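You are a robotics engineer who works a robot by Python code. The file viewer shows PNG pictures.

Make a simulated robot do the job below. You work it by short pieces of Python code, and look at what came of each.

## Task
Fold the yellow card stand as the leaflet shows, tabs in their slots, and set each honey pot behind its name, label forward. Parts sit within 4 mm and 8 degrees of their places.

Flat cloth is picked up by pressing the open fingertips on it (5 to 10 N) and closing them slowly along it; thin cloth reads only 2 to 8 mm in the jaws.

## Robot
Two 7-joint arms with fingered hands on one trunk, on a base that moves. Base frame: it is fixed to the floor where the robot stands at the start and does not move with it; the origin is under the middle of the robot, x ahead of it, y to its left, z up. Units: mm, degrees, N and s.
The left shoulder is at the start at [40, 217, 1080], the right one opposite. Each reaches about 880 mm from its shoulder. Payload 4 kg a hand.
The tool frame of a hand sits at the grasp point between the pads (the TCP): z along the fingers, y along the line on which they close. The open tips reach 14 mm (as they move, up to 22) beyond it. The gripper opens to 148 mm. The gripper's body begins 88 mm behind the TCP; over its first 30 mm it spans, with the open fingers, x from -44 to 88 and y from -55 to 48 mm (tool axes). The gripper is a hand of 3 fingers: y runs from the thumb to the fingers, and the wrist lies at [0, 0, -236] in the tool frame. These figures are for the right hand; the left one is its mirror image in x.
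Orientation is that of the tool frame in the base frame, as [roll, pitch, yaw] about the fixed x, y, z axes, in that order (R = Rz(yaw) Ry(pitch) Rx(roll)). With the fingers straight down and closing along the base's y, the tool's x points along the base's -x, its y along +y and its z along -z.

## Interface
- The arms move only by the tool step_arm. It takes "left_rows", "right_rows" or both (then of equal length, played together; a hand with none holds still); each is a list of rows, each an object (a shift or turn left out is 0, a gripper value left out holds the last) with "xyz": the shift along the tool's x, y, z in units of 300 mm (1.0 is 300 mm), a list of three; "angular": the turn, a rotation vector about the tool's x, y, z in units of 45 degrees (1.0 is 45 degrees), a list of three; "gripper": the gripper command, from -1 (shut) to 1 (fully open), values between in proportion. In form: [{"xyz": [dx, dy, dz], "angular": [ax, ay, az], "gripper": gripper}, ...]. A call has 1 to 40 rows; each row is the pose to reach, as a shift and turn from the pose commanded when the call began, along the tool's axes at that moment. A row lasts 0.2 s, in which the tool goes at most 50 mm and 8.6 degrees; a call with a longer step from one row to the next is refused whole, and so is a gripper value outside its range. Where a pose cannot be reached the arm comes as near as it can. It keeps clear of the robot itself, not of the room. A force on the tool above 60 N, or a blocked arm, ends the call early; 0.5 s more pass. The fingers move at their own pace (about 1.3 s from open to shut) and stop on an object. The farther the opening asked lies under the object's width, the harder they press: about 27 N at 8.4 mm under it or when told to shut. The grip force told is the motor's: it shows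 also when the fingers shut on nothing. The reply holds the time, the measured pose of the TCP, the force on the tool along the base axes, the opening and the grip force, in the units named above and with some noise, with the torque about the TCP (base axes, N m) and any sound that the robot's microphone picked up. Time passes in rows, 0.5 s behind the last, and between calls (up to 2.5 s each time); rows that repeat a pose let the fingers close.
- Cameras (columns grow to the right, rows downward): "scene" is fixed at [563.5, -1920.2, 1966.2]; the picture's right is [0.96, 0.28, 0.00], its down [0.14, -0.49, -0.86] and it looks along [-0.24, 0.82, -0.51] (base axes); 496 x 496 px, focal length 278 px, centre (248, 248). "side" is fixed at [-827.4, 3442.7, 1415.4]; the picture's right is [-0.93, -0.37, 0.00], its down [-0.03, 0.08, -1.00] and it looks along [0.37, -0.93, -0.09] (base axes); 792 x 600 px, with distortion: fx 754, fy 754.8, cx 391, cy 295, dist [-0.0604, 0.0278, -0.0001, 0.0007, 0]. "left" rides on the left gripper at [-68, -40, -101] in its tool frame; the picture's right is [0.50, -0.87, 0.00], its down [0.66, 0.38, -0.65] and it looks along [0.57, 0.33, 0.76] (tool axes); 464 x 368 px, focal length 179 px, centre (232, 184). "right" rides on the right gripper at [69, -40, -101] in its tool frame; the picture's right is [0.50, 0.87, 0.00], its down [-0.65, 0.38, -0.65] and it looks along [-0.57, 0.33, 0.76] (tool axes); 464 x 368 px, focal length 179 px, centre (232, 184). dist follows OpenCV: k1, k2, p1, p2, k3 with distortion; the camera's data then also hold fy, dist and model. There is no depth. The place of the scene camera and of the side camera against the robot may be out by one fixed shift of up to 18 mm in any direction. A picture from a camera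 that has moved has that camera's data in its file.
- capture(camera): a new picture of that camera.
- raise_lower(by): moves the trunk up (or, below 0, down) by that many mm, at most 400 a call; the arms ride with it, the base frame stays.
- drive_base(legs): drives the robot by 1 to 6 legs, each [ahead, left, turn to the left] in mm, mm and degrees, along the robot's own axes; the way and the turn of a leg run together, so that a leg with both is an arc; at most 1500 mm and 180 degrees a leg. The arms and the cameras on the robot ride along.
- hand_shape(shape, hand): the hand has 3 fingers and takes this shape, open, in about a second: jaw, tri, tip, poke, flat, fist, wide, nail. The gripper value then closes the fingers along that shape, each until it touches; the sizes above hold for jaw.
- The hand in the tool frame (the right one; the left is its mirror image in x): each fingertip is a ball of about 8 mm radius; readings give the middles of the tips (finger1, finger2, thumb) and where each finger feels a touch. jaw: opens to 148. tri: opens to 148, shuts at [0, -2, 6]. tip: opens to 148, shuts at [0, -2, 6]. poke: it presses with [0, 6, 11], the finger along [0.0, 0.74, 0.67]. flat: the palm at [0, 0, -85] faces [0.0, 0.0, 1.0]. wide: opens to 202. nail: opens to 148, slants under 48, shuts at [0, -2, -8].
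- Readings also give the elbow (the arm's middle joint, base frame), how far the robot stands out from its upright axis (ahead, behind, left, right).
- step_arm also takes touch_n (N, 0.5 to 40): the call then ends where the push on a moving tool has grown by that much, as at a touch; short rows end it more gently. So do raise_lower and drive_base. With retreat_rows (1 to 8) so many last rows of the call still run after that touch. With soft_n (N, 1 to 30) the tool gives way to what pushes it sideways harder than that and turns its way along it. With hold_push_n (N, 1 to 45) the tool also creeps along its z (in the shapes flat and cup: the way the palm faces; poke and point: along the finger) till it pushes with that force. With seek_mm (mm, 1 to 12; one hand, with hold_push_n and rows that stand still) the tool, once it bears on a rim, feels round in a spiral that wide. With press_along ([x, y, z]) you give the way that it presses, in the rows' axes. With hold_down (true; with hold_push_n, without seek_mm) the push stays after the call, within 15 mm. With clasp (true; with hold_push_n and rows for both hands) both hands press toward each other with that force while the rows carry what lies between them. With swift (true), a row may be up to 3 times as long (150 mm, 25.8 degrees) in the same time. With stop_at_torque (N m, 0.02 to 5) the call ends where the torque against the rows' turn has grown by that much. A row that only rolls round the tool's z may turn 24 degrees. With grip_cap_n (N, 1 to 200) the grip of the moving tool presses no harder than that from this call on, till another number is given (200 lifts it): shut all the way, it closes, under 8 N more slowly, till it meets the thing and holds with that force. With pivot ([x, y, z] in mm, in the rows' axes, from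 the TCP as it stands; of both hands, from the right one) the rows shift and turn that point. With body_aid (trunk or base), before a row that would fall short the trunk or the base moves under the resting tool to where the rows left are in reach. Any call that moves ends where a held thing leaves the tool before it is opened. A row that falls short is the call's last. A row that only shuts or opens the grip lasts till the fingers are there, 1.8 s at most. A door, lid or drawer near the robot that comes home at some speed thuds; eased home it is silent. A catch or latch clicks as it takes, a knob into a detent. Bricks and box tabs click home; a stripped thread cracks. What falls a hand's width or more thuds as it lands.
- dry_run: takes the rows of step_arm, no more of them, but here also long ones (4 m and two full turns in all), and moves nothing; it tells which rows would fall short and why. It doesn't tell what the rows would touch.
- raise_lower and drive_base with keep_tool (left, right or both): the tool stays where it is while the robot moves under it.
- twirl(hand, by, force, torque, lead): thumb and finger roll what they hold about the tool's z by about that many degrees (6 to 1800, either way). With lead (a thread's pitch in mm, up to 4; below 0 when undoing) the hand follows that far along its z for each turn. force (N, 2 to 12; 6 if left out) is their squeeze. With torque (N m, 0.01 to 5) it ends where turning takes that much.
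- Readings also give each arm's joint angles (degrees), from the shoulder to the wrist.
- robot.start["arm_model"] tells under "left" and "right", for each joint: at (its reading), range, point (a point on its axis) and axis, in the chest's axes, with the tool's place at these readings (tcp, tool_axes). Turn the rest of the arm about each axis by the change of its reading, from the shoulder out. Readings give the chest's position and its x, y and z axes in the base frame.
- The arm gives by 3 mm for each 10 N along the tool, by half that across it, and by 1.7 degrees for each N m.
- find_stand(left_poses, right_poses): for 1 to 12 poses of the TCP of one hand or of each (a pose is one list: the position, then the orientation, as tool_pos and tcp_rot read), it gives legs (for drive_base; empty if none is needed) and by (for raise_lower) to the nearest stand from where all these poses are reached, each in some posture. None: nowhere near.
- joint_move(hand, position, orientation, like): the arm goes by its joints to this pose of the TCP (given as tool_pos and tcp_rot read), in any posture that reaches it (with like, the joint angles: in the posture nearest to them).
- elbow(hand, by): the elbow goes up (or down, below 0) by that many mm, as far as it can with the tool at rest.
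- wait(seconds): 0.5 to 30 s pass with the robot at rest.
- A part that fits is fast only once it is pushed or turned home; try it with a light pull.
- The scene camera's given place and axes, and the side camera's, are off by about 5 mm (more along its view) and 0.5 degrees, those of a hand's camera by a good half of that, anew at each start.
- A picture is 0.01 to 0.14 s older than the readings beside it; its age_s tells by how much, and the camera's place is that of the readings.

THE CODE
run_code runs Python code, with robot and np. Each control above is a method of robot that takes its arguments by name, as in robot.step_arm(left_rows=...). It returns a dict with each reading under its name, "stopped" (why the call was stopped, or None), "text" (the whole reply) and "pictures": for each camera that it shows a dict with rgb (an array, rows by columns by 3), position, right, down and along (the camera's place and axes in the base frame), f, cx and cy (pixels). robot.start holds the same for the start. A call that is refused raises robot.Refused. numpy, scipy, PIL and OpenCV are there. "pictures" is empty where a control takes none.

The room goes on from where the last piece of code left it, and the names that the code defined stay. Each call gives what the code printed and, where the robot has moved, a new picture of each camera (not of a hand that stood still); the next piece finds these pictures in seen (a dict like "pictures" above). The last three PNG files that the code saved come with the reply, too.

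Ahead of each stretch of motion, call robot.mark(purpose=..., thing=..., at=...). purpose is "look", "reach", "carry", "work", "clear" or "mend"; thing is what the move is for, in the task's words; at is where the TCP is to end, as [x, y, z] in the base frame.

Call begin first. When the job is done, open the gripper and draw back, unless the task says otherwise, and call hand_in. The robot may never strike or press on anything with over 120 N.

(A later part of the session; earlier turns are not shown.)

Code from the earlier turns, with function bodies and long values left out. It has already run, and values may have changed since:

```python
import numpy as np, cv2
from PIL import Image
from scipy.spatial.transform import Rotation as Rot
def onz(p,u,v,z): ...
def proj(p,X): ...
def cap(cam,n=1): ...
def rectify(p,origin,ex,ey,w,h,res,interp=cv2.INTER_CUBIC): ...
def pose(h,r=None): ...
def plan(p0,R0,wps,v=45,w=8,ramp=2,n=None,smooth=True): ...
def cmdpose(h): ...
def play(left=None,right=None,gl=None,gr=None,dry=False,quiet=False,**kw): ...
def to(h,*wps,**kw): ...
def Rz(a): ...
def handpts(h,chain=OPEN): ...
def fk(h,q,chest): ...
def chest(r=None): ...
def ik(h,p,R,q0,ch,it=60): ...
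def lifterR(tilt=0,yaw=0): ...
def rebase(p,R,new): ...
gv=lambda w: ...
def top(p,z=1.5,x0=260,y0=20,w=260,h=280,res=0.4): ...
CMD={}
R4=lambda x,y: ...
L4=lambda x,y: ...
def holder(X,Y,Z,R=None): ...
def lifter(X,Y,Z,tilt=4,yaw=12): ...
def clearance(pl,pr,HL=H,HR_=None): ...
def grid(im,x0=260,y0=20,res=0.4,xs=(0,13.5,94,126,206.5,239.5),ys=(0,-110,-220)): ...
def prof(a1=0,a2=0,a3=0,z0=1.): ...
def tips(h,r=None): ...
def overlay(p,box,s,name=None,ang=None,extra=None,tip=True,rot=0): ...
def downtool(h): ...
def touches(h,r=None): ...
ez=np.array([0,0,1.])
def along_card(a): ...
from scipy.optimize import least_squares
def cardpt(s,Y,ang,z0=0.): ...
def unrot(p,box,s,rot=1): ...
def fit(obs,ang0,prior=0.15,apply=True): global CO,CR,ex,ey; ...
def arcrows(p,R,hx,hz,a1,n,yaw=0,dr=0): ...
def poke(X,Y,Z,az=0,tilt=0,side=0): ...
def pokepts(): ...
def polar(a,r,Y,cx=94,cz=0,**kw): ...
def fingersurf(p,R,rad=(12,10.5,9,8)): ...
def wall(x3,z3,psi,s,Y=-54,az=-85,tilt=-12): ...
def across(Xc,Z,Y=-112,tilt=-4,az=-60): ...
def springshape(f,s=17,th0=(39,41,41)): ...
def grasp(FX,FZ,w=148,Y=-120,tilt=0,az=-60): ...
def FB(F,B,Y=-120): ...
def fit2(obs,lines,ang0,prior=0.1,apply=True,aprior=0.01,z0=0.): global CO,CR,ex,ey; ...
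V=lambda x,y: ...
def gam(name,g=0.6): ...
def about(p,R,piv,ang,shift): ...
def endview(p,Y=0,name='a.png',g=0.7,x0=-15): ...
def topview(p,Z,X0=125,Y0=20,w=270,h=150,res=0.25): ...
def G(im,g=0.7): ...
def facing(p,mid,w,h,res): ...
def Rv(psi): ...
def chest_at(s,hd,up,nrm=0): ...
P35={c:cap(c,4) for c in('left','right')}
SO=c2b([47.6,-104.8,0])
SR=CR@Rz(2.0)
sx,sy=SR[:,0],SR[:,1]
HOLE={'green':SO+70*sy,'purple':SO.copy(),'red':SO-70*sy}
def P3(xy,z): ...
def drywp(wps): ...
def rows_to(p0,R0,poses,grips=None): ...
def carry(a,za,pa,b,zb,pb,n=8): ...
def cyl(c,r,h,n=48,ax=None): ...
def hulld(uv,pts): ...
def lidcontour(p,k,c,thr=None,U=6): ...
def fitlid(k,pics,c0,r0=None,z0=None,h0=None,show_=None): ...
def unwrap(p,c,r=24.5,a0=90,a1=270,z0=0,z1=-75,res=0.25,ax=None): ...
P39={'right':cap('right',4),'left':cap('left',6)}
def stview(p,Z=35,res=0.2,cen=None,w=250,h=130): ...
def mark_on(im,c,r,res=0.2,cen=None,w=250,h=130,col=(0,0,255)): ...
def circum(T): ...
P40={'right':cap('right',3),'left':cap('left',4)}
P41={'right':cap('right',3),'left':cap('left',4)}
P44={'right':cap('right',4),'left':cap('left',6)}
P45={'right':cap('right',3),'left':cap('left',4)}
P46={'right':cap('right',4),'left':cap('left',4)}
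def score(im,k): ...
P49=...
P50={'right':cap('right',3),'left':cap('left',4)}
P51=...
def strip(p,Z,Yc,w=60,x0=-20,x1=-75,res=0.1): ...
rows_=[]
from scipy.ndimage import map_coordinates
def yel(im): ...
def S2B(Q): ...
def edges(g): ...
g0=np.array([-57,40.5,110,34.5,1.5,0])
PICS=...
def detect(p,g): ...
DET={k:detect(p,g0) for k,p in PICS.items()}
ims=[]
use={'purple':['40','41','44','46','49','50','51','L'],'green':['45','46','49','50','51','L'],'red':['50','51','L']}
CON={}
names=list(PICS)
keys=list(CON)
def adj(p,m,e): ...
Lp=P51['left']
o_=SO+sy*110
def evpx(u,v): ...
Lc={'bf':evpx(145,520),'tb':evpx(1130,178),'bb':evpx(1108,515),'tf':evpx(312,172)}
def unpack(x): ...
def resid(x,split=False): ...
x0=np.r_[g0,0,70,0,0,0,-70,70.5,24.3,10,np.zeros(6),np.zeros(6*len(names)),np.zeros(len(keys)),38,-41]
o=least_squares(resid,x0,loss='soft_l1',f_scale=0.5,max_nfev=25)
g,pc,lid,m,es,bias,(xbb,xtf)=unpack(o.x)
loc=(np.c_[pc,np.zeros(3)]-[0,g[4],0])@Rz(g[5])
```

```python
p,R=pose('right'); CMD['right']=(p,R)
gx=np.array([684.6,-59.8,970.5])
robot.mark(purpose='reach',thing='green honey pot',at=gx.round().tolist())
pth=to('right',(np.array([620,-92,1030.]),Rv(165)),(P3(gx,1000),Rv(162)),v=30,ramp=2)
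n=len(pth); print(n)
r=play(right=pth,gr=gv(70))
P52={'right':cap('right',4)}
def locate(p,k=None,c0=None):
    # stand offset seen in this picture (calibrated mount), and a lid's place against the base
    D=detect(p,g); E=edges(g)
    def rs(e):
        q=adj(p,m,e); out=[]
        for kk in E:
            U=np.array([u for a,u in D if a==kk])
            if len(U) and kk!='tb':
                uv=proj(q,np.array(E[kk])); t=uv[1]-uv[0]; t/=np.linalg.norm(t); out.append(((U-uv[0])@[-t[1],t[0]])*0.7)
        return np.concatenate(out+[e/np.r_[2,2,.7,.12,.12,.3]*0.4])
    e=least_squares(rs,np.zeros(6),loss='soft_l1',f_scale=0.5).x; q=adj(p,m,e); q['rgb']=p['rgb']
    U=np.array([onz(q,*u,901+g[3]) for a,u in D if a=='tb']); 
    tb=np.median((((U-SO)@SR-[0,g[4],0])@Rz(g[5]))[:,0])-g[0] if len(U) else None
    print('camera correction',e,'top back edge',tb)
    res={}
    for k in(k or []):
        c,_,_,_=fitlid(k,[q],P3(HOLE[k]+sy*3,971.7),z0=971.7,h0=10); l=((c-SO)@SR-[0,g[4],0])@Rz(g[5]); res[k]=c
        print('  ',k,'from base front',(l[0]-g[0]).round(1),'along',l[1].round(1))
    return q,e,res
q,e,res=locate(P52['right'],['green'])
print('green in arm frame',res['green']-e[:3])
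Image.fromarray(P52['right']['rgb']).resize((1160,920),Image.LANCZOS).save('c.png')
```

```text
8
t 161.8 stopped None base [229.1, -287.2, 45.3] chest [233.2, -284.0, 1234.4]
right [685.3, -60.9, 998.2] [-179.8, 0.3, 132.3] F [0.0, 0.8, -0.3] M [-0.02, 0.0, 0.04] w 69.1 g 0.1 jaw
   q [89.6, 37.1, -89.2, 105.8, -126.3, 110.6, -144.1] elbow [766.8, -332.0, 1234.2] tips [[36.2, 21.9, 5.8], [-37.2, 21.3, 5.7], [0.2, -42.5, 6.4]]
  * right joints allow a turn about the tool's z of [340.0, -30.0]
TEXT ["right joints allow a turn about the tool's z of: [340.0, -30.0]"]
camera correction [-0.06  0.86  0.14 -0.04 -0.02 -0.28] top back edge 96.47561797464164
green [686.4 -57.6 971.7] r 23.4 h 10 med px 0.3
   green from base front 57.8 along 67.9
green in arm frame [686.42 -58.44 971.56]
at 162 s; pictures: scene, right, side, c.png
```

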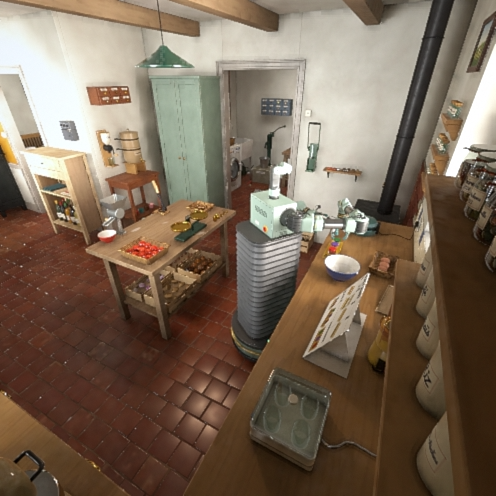

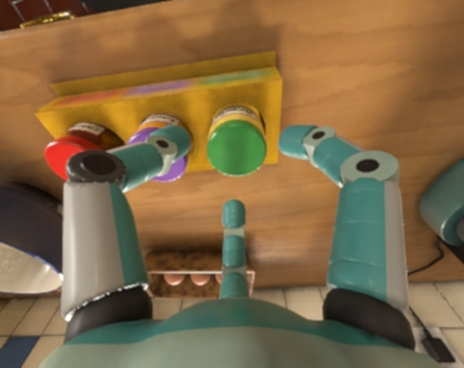

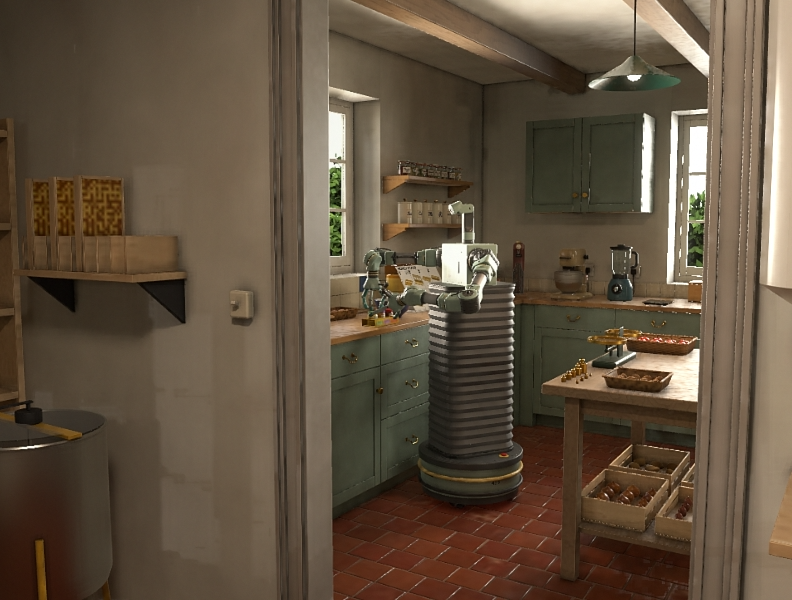

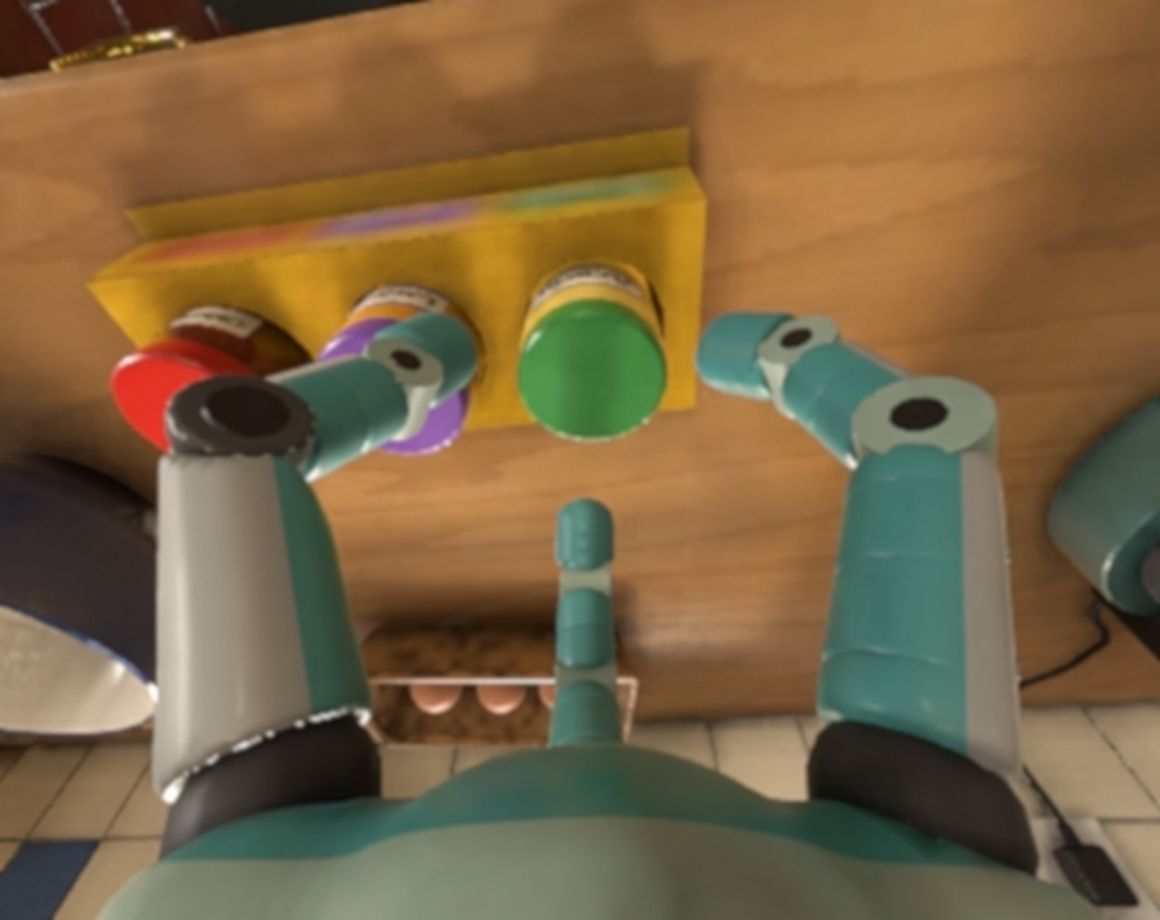

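```python
p,R=cmdpose('right'); q_=p+[0.7,1.8,-28.5]
pth=[(p+(q_-p)*np.array([min(1,t*2),min(1,t*2),t]),R) for t in(0.15,0.38,0.62,0.83,0.95,1)]
r=play(right=pth,touch_n=5)
if r['stopped'] is None: r=play(right=[(q_,R)]*2,gr=-1,grip_cap_n=14)
P53={'right':cap('right',5)}
q,e,res=locate(P53['right'],['green'])
Image.fromarray(P53['right']['rgb']).resize((1160,920),Image.LANCZOS).save('c.png')
```

```text
t 163.6 stopped None base [229.1, -287.2, 45.3] chest [233.2, -283.9, 1234.4]
right [686.2, -59.4, 971.9] [-179.9, 0.3, 132.3] F [0.2, 0.3, 0.5] M [-0.03, 0.02, -0.02] w 69.3 g 0.1 jaw
   q [86.8, 36.7, -90.1, 105.2, -127.8, 107.8, -143.0] elbow [762.2, -328.8, 1218.1] tips [[37.0, 20.8, 6.0], [-37.2, 21.3, 5.7], [-0.1, -43.1, 6.2]]
  * right joints allow a turn about the tool's z of [340.0, -30.0]
TEXT ["right joints allow a turn about the tool's z of: [340.0, -30.0]"]
t 165.2 stopped None base [229.1, -287.2, 45.3] chest [233.4, -283.9, 1234.4]
right [685.6, -58.4, 971.6] [-179.9, 0.3, 132.2] F [0.0, 0.6, -0.1] M [-0.03, 0.01, 0.04] w 45.7 g 13.8 jaw
   q [86.7, 36.8, -90.1, 105.2, -127.8, 107.8, -142.9] elbow [762.2, -328.8, 1218.1] tips [[25.1, 14.7, 4.6], [-25.7, 15.3, 6.1], [-0.1, -29.4, 4.4]]
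  * left_mean force [-0.04, -0.18, -0.07]
  * right_mean force [-0.1, 0.14, 0.12]
  * right_touch [[21.2, 12.1, 5.3], [-21.0, 11.9, 6.5], [-0.8, -25.1, 6.4]]
  * right joints allow a turn about the tool's z of [340.0, -30.0]
TEXT ['left_mean force: [-0.04, -0.18, -0.07]', 'right_mean force: [-0.1, 0.14, 0.12]', 'right_touch: [[21.2, 12.1, 5.3], [-21.0, 11.9, 6.5], [-0.8, -25.1, 6.4]]', "right joints allow a turn about the tool's z of: [340.0, -30.0]"]
camera correction [-0.33  0.76  0.91 -0.08  0.01  0.24] top back edge 97.09013562966155
green [686.1 -56.6 971.7] r 23.5 h 10 med px 0.47
   green from base front 57.4 along 68.8
at 165 s; pictures: scene, right, side, c.png
```

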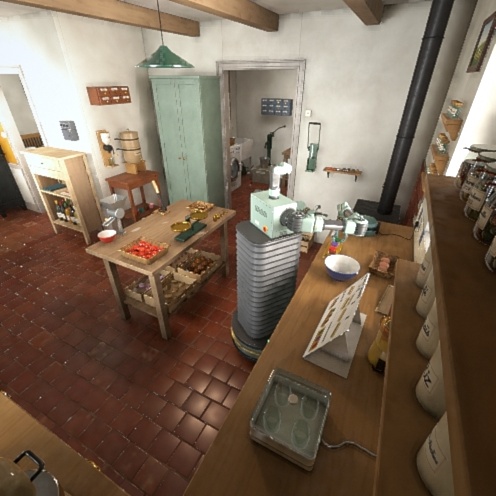

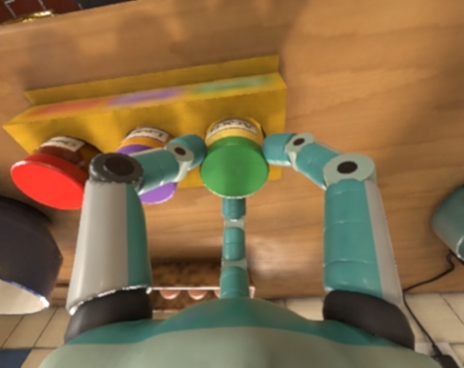

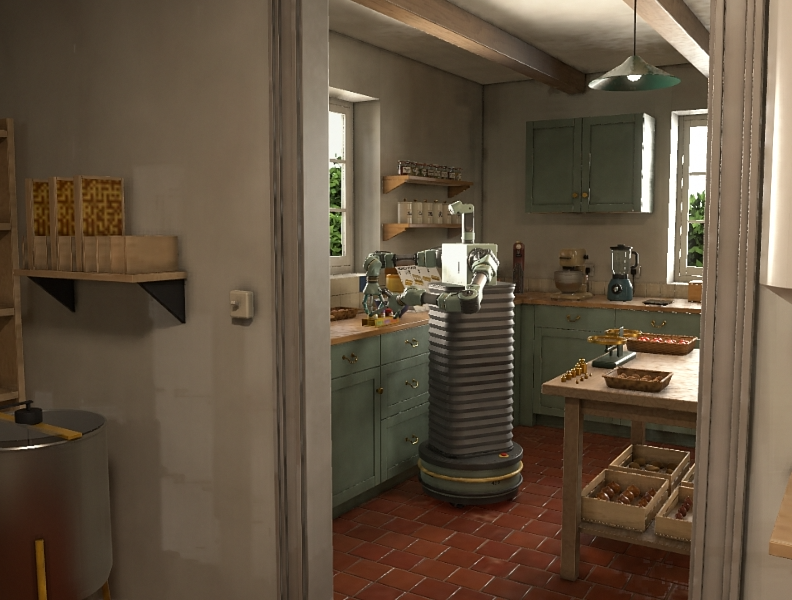

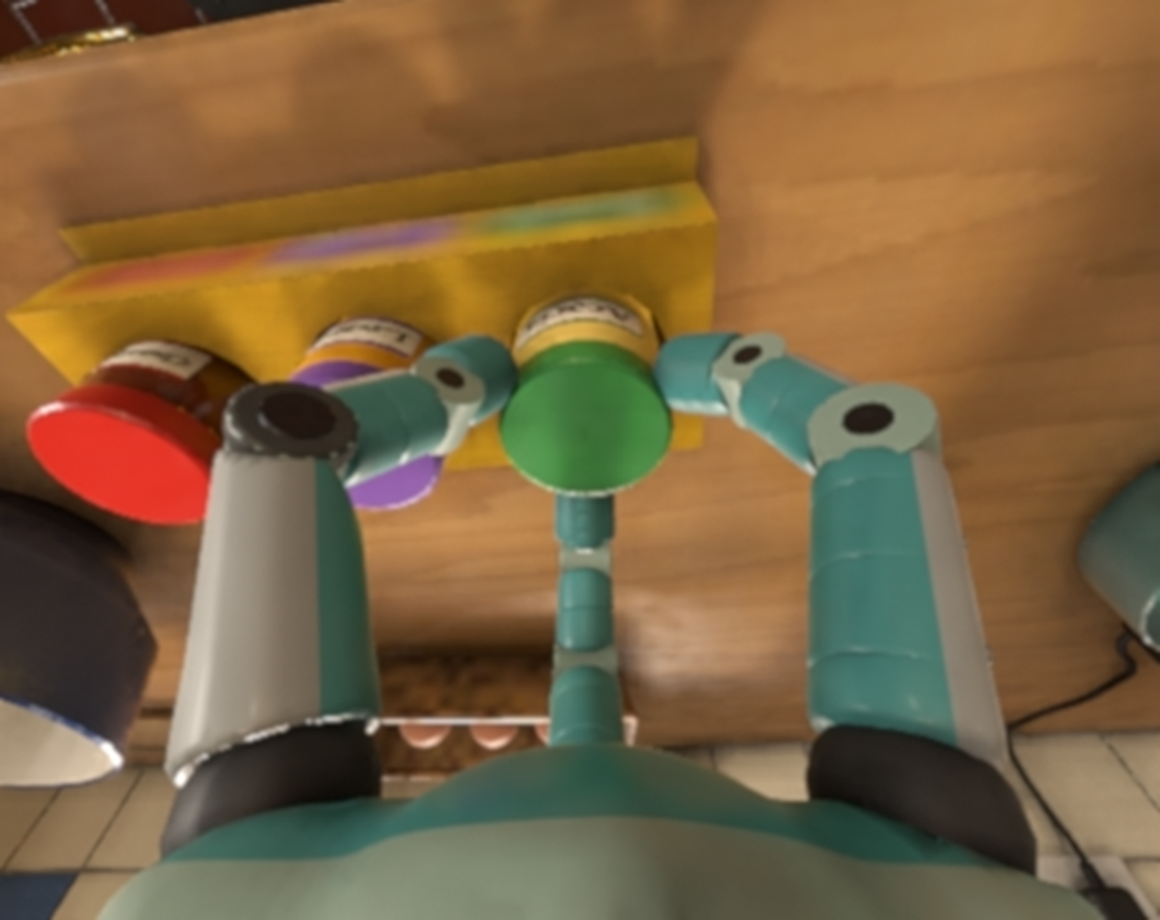

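```python
p0_,R=cmdpose('right'); d=-3.3*sx+1.4*sy
robot.mark(purpose='carry',thing='green honey pot',at=(pose('right')[0]+d).round().tolist())
r=play(right=[(p0_+[0,0,2],R),(p0_+d*0.4+[0,0,3.5],R),(p0_+d*0.8+[0,0,3.5],R),(p0_+d+[0,0,3.5],R)])
P54={'right':cap('right',5)}
def locate2(p,k,z):
    q,e,_=locate(p); c,_,_,_=fitlid(k,[q],P3(HOLE[k]+sy*3,z),z0=z,h0=10); l=((c-SO)@SR-[0,g[4],0])@Rz(g[5]); print('  ',k,'from base front',(l[0]-g[0]).round(1),'along',l[1].round(1))
zz=pose('right')[0][2]; locate2(P54['right'],'green',971.7+zz-971.6)
Image.fromarray(P54['right']['rgb']).resize((1160,920),Image.LANCZOS).save('c.png')
```

```text
t 166.1 stopped None base [229.1, -287.2, 45.3] chest [233.4, -283.7, 1234.4]
right [683.4, -57.1, 974.1] [-179.9, 0.3, 132.2] F [-0.2, -0.2, -1.8] M [0.01, -0.03, 0.0] w 45.7 g 13.8 jaw
   q [87.0, 36.3, -90.1, 105.2, -127.7, 108.1, -142.6] elbow [762.3, -328.0, 1219.7] tips [[25.1, 14.7, 4.6], [-25.7, 15.3, 6.1], [-0.1, -29.4, 4.4]]
  * right_touch [[21.4, 11.8, 5.3], [-21.8, 12.3, 6.4], [0.5, -25.0, 6.4]]
  * right joints allow a turn about the tool's z of [340.0, -30.0]
TEXT ['right_touch: [[21.4, 11.8, 5.3], [-21.8, 12.3, 6.4], [0.5, -25.0, 6.4]]', "right joints allow a turn about the tool's z of: [340.0, -30.0]"]
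camera correction [-0.35  0.15  0.47 -0.08 -0.    0.01] top back edge 97.20673728954046
green [684.1 -54.1 974.2] r 23.7 h 10 med px 0.41
   green from base front 55.0 along 70.9
at 166 s; pictures: scene, side, c.png
```

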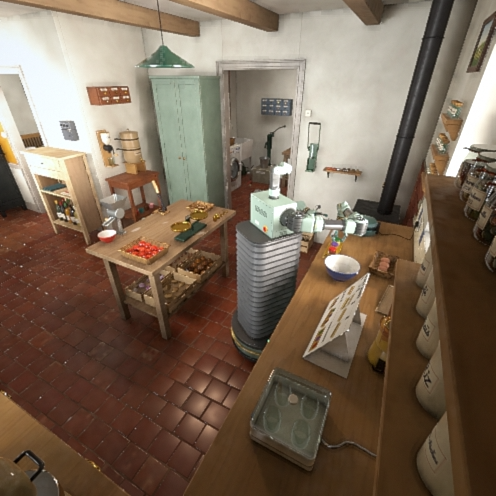

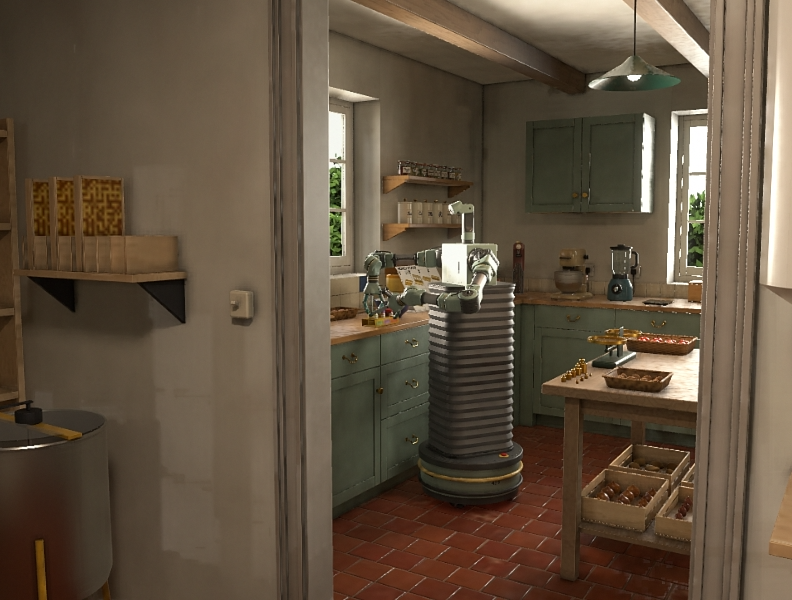

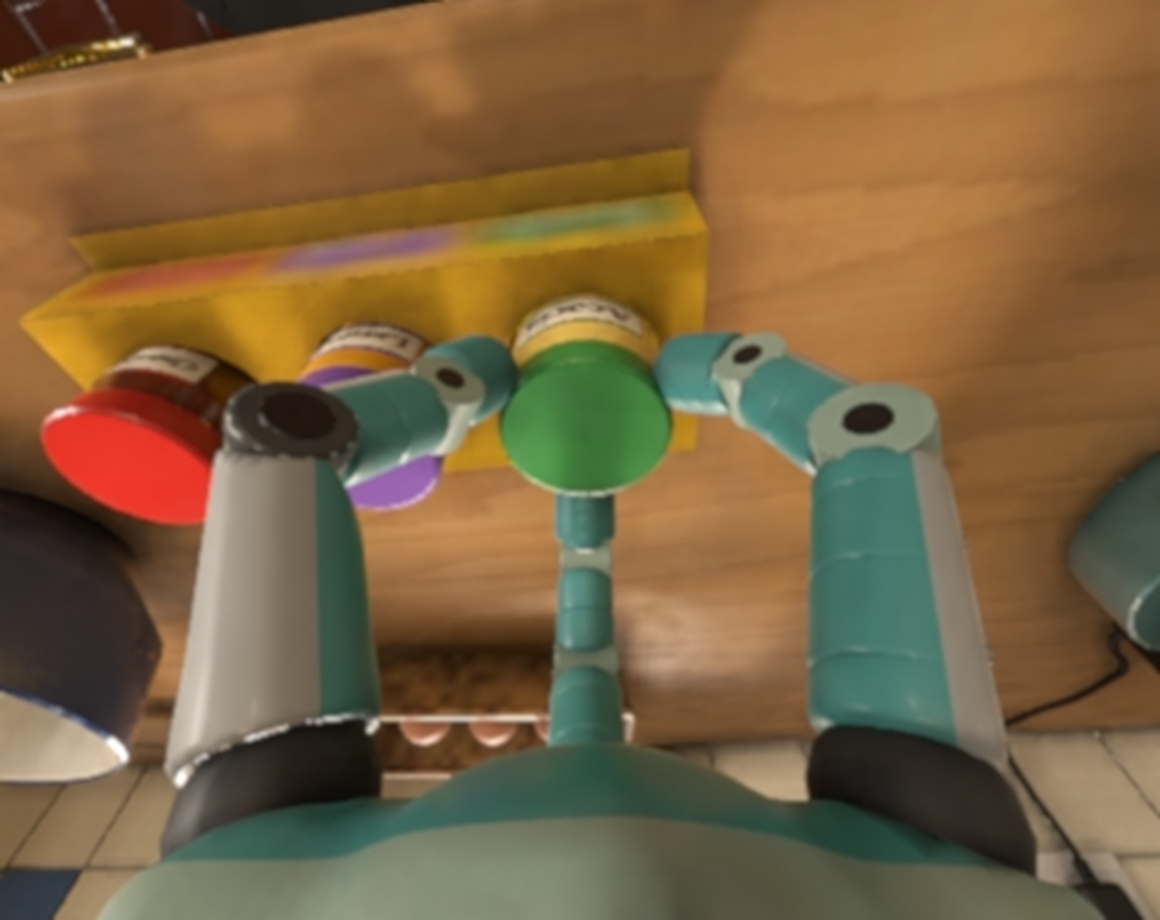

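```python
p,R=cmdpose('right'); q_=p-0.4*sy-0.2*sx
r=play(right=[(q_-[0,0,z],R) for z in(1.5,3,4,4.6)],touch_n=3.5)
print('seated force',r['right_wrist_force'])
if r['right_wrist_force'][2]>-1.2:
    p,R=cmdpose('right')
    end=(np.array([540,-125,1040.]),Rv(168))
    robot.mark(purpose='clear',thing='green honey pot',at=end[0].tolist())
    up=[(p,R),(p,R),(p+[0,0,1],R),(p+[0,0,8],R),(p+[0,0,24],R)]
    back=plan(p+[0,0,24],R,[(p+[-6,-3,54],R),(np.array([610,-96,1040.]),Rv(165)),end],v=34,ramp=1)
    gg=[gv(68)]*5+list(np.linspace(gv(70),1,len(back)))
    r=play(right=up+back,gr=gg)
    P55={'right':cap('right',8),'left':cap('left',6)}
    q,e,res=locate(P55['right'],['green','purple','red'])
    Image.fromarray(G(facing(P55['right'],P3(SO,935),280,130,0.22))).save('b.png')
    Image.fromarray(G(facing(P55['left'],P3(SO,940),240,160,0.2))).save('a.png')
    Image.fromarray(np.vstack([unwrap(q,res[k],r=25,a0=80,a1=260,z1=-50,res=0.16) for k in res])).save('c.png')
```

```text
t 167.2 stopped None base [229.1, -287.2, 45.3] chest [233.2, -284.1, 1234.4]
right [682.2, -57.5, 971.0] [-179.9, 0.2, 132.2] F [-0.4, -0.8, 1.5] M [-0.06, -0.02, 0.02] w 45.7 g 13.8 jaw
   q [86.7, 36.3, -90.2, 105.2, -127.9, 107.7, -142.4] elbow [763.9, -325.2, 1213.6] tips [[25.1, 14.7, 4.6], [-25.7, 15.3, 6.1], [-0.1, -29.4, 4.4]]
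  * right_touch [[21.6, 12.1, 5.3], [-21.1, 12.4, 6.3], [-1.0, -25.2, 6.8]]
  * right joints allow a turn about the tool's z of [340.0, -30.0]
TEXT ['right_touch: [[21.6, 12.1, 5.3], [-21.1, 12.4, 6.3], [-1.0, -25.2, 6.8]]', "right joints allow a turn about the tool's z of: [340.0, -30.0]"]
seated force [-0.4, -0.8, 1.5]
t 171.0 stopped None base [229.1, -287.2, 45.3] chest [232.8, -284.1, 1234.9]
right [541.1, -126.5, 1039.3] [-179.9, 0.0, 137.9] F [0.2, 0.4, 0.7] M [0.0, 0.0, -0.01] w 146.3 g 0.0 jaw
   q [90.4, 32.1, -80.8, 134.8, -123.4, 118.7, -119.7] elbow [759.4, -299.9, 1243.5] tips [[70.9, 40.3, 6.1], [-70.9, 40.9, 5.8], [0.7, -80.3, 6.2]]
  * right joints allow a turn about the tool's z of [320.0, -60.0]
TEXT ["right joints allow a turn about the tool's z of: [320.0, -60.0]"]
camera correction [-0.55 -0.18  0.69  0.   -0.05 -0.08] top back edge 101.14438111833726
green [686.7 -54.2 971.7] r 23.1 h 10 med px 0.1
   green from base front 57.5 along 71.3
purple [ 675.  -124.   971.7] r 23.7 h 10 med px 0.15
   purple from base front 59.5 along 0.6
red [ 659.3 -195.3  971.7] r 23.5 h 10 med px 0.2
   red from base front 57.7 along -72.5
at 171 s; pictures: scene, right, side, b.png, a.png, c.png
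```

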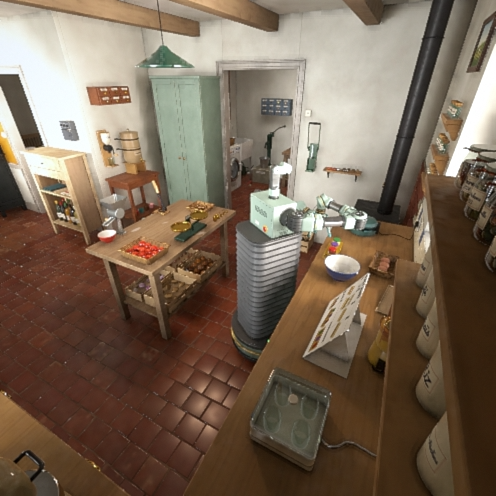

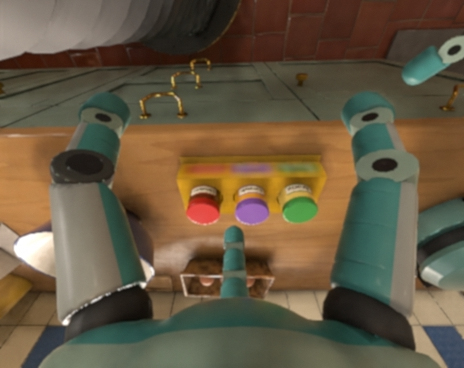

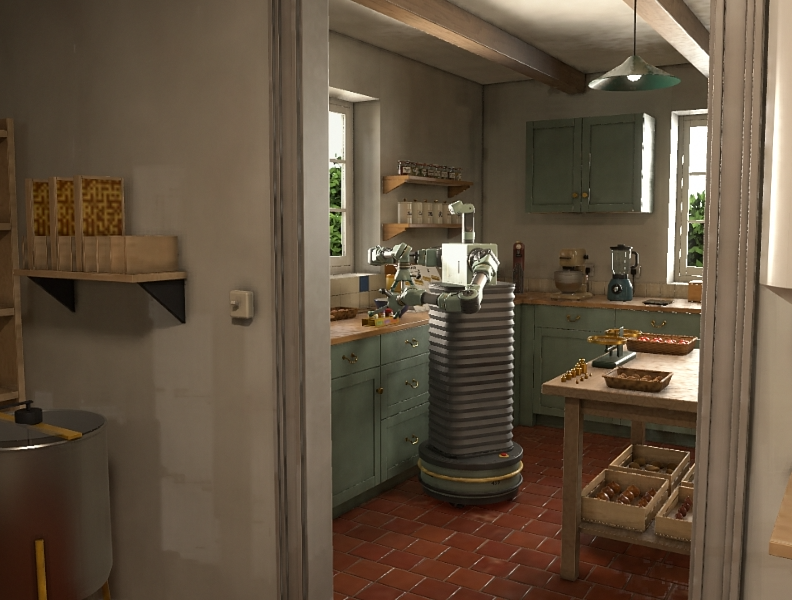

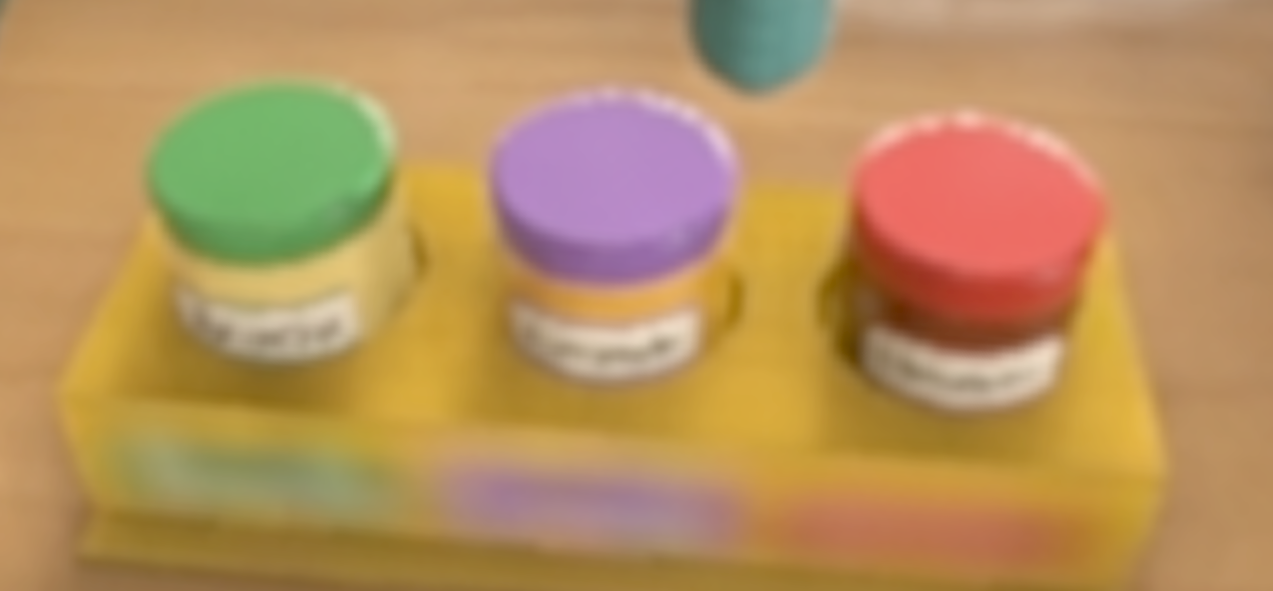

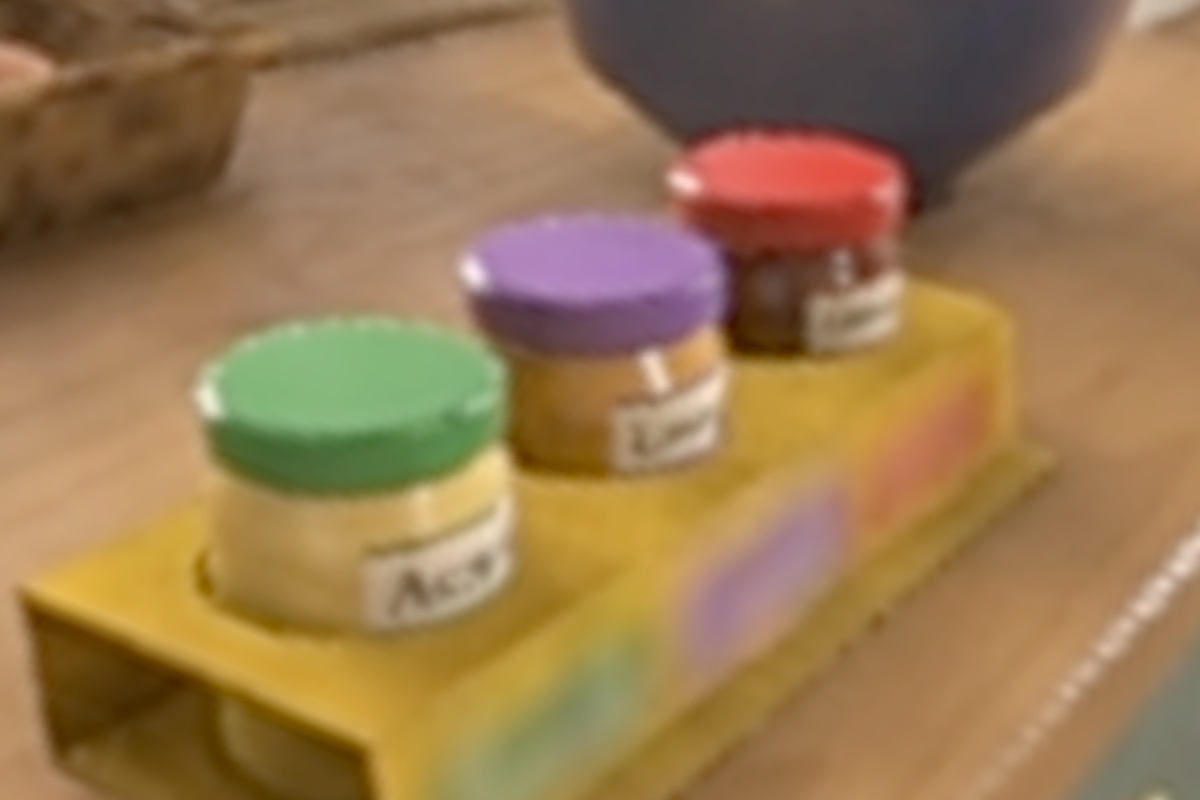

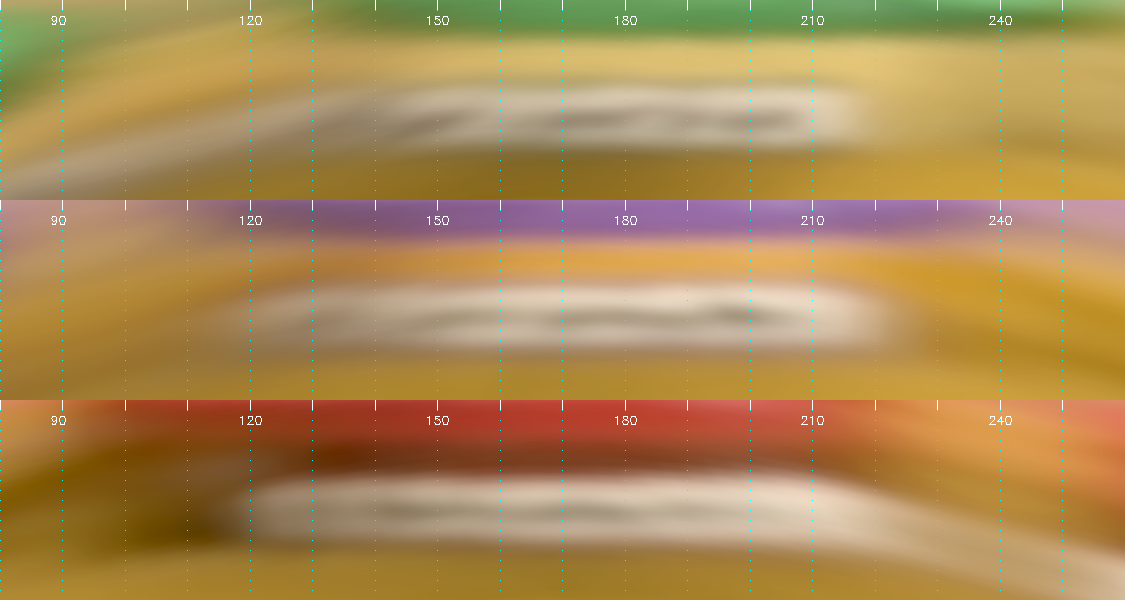

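Request:
hand_in()

```text
Handed in.
```

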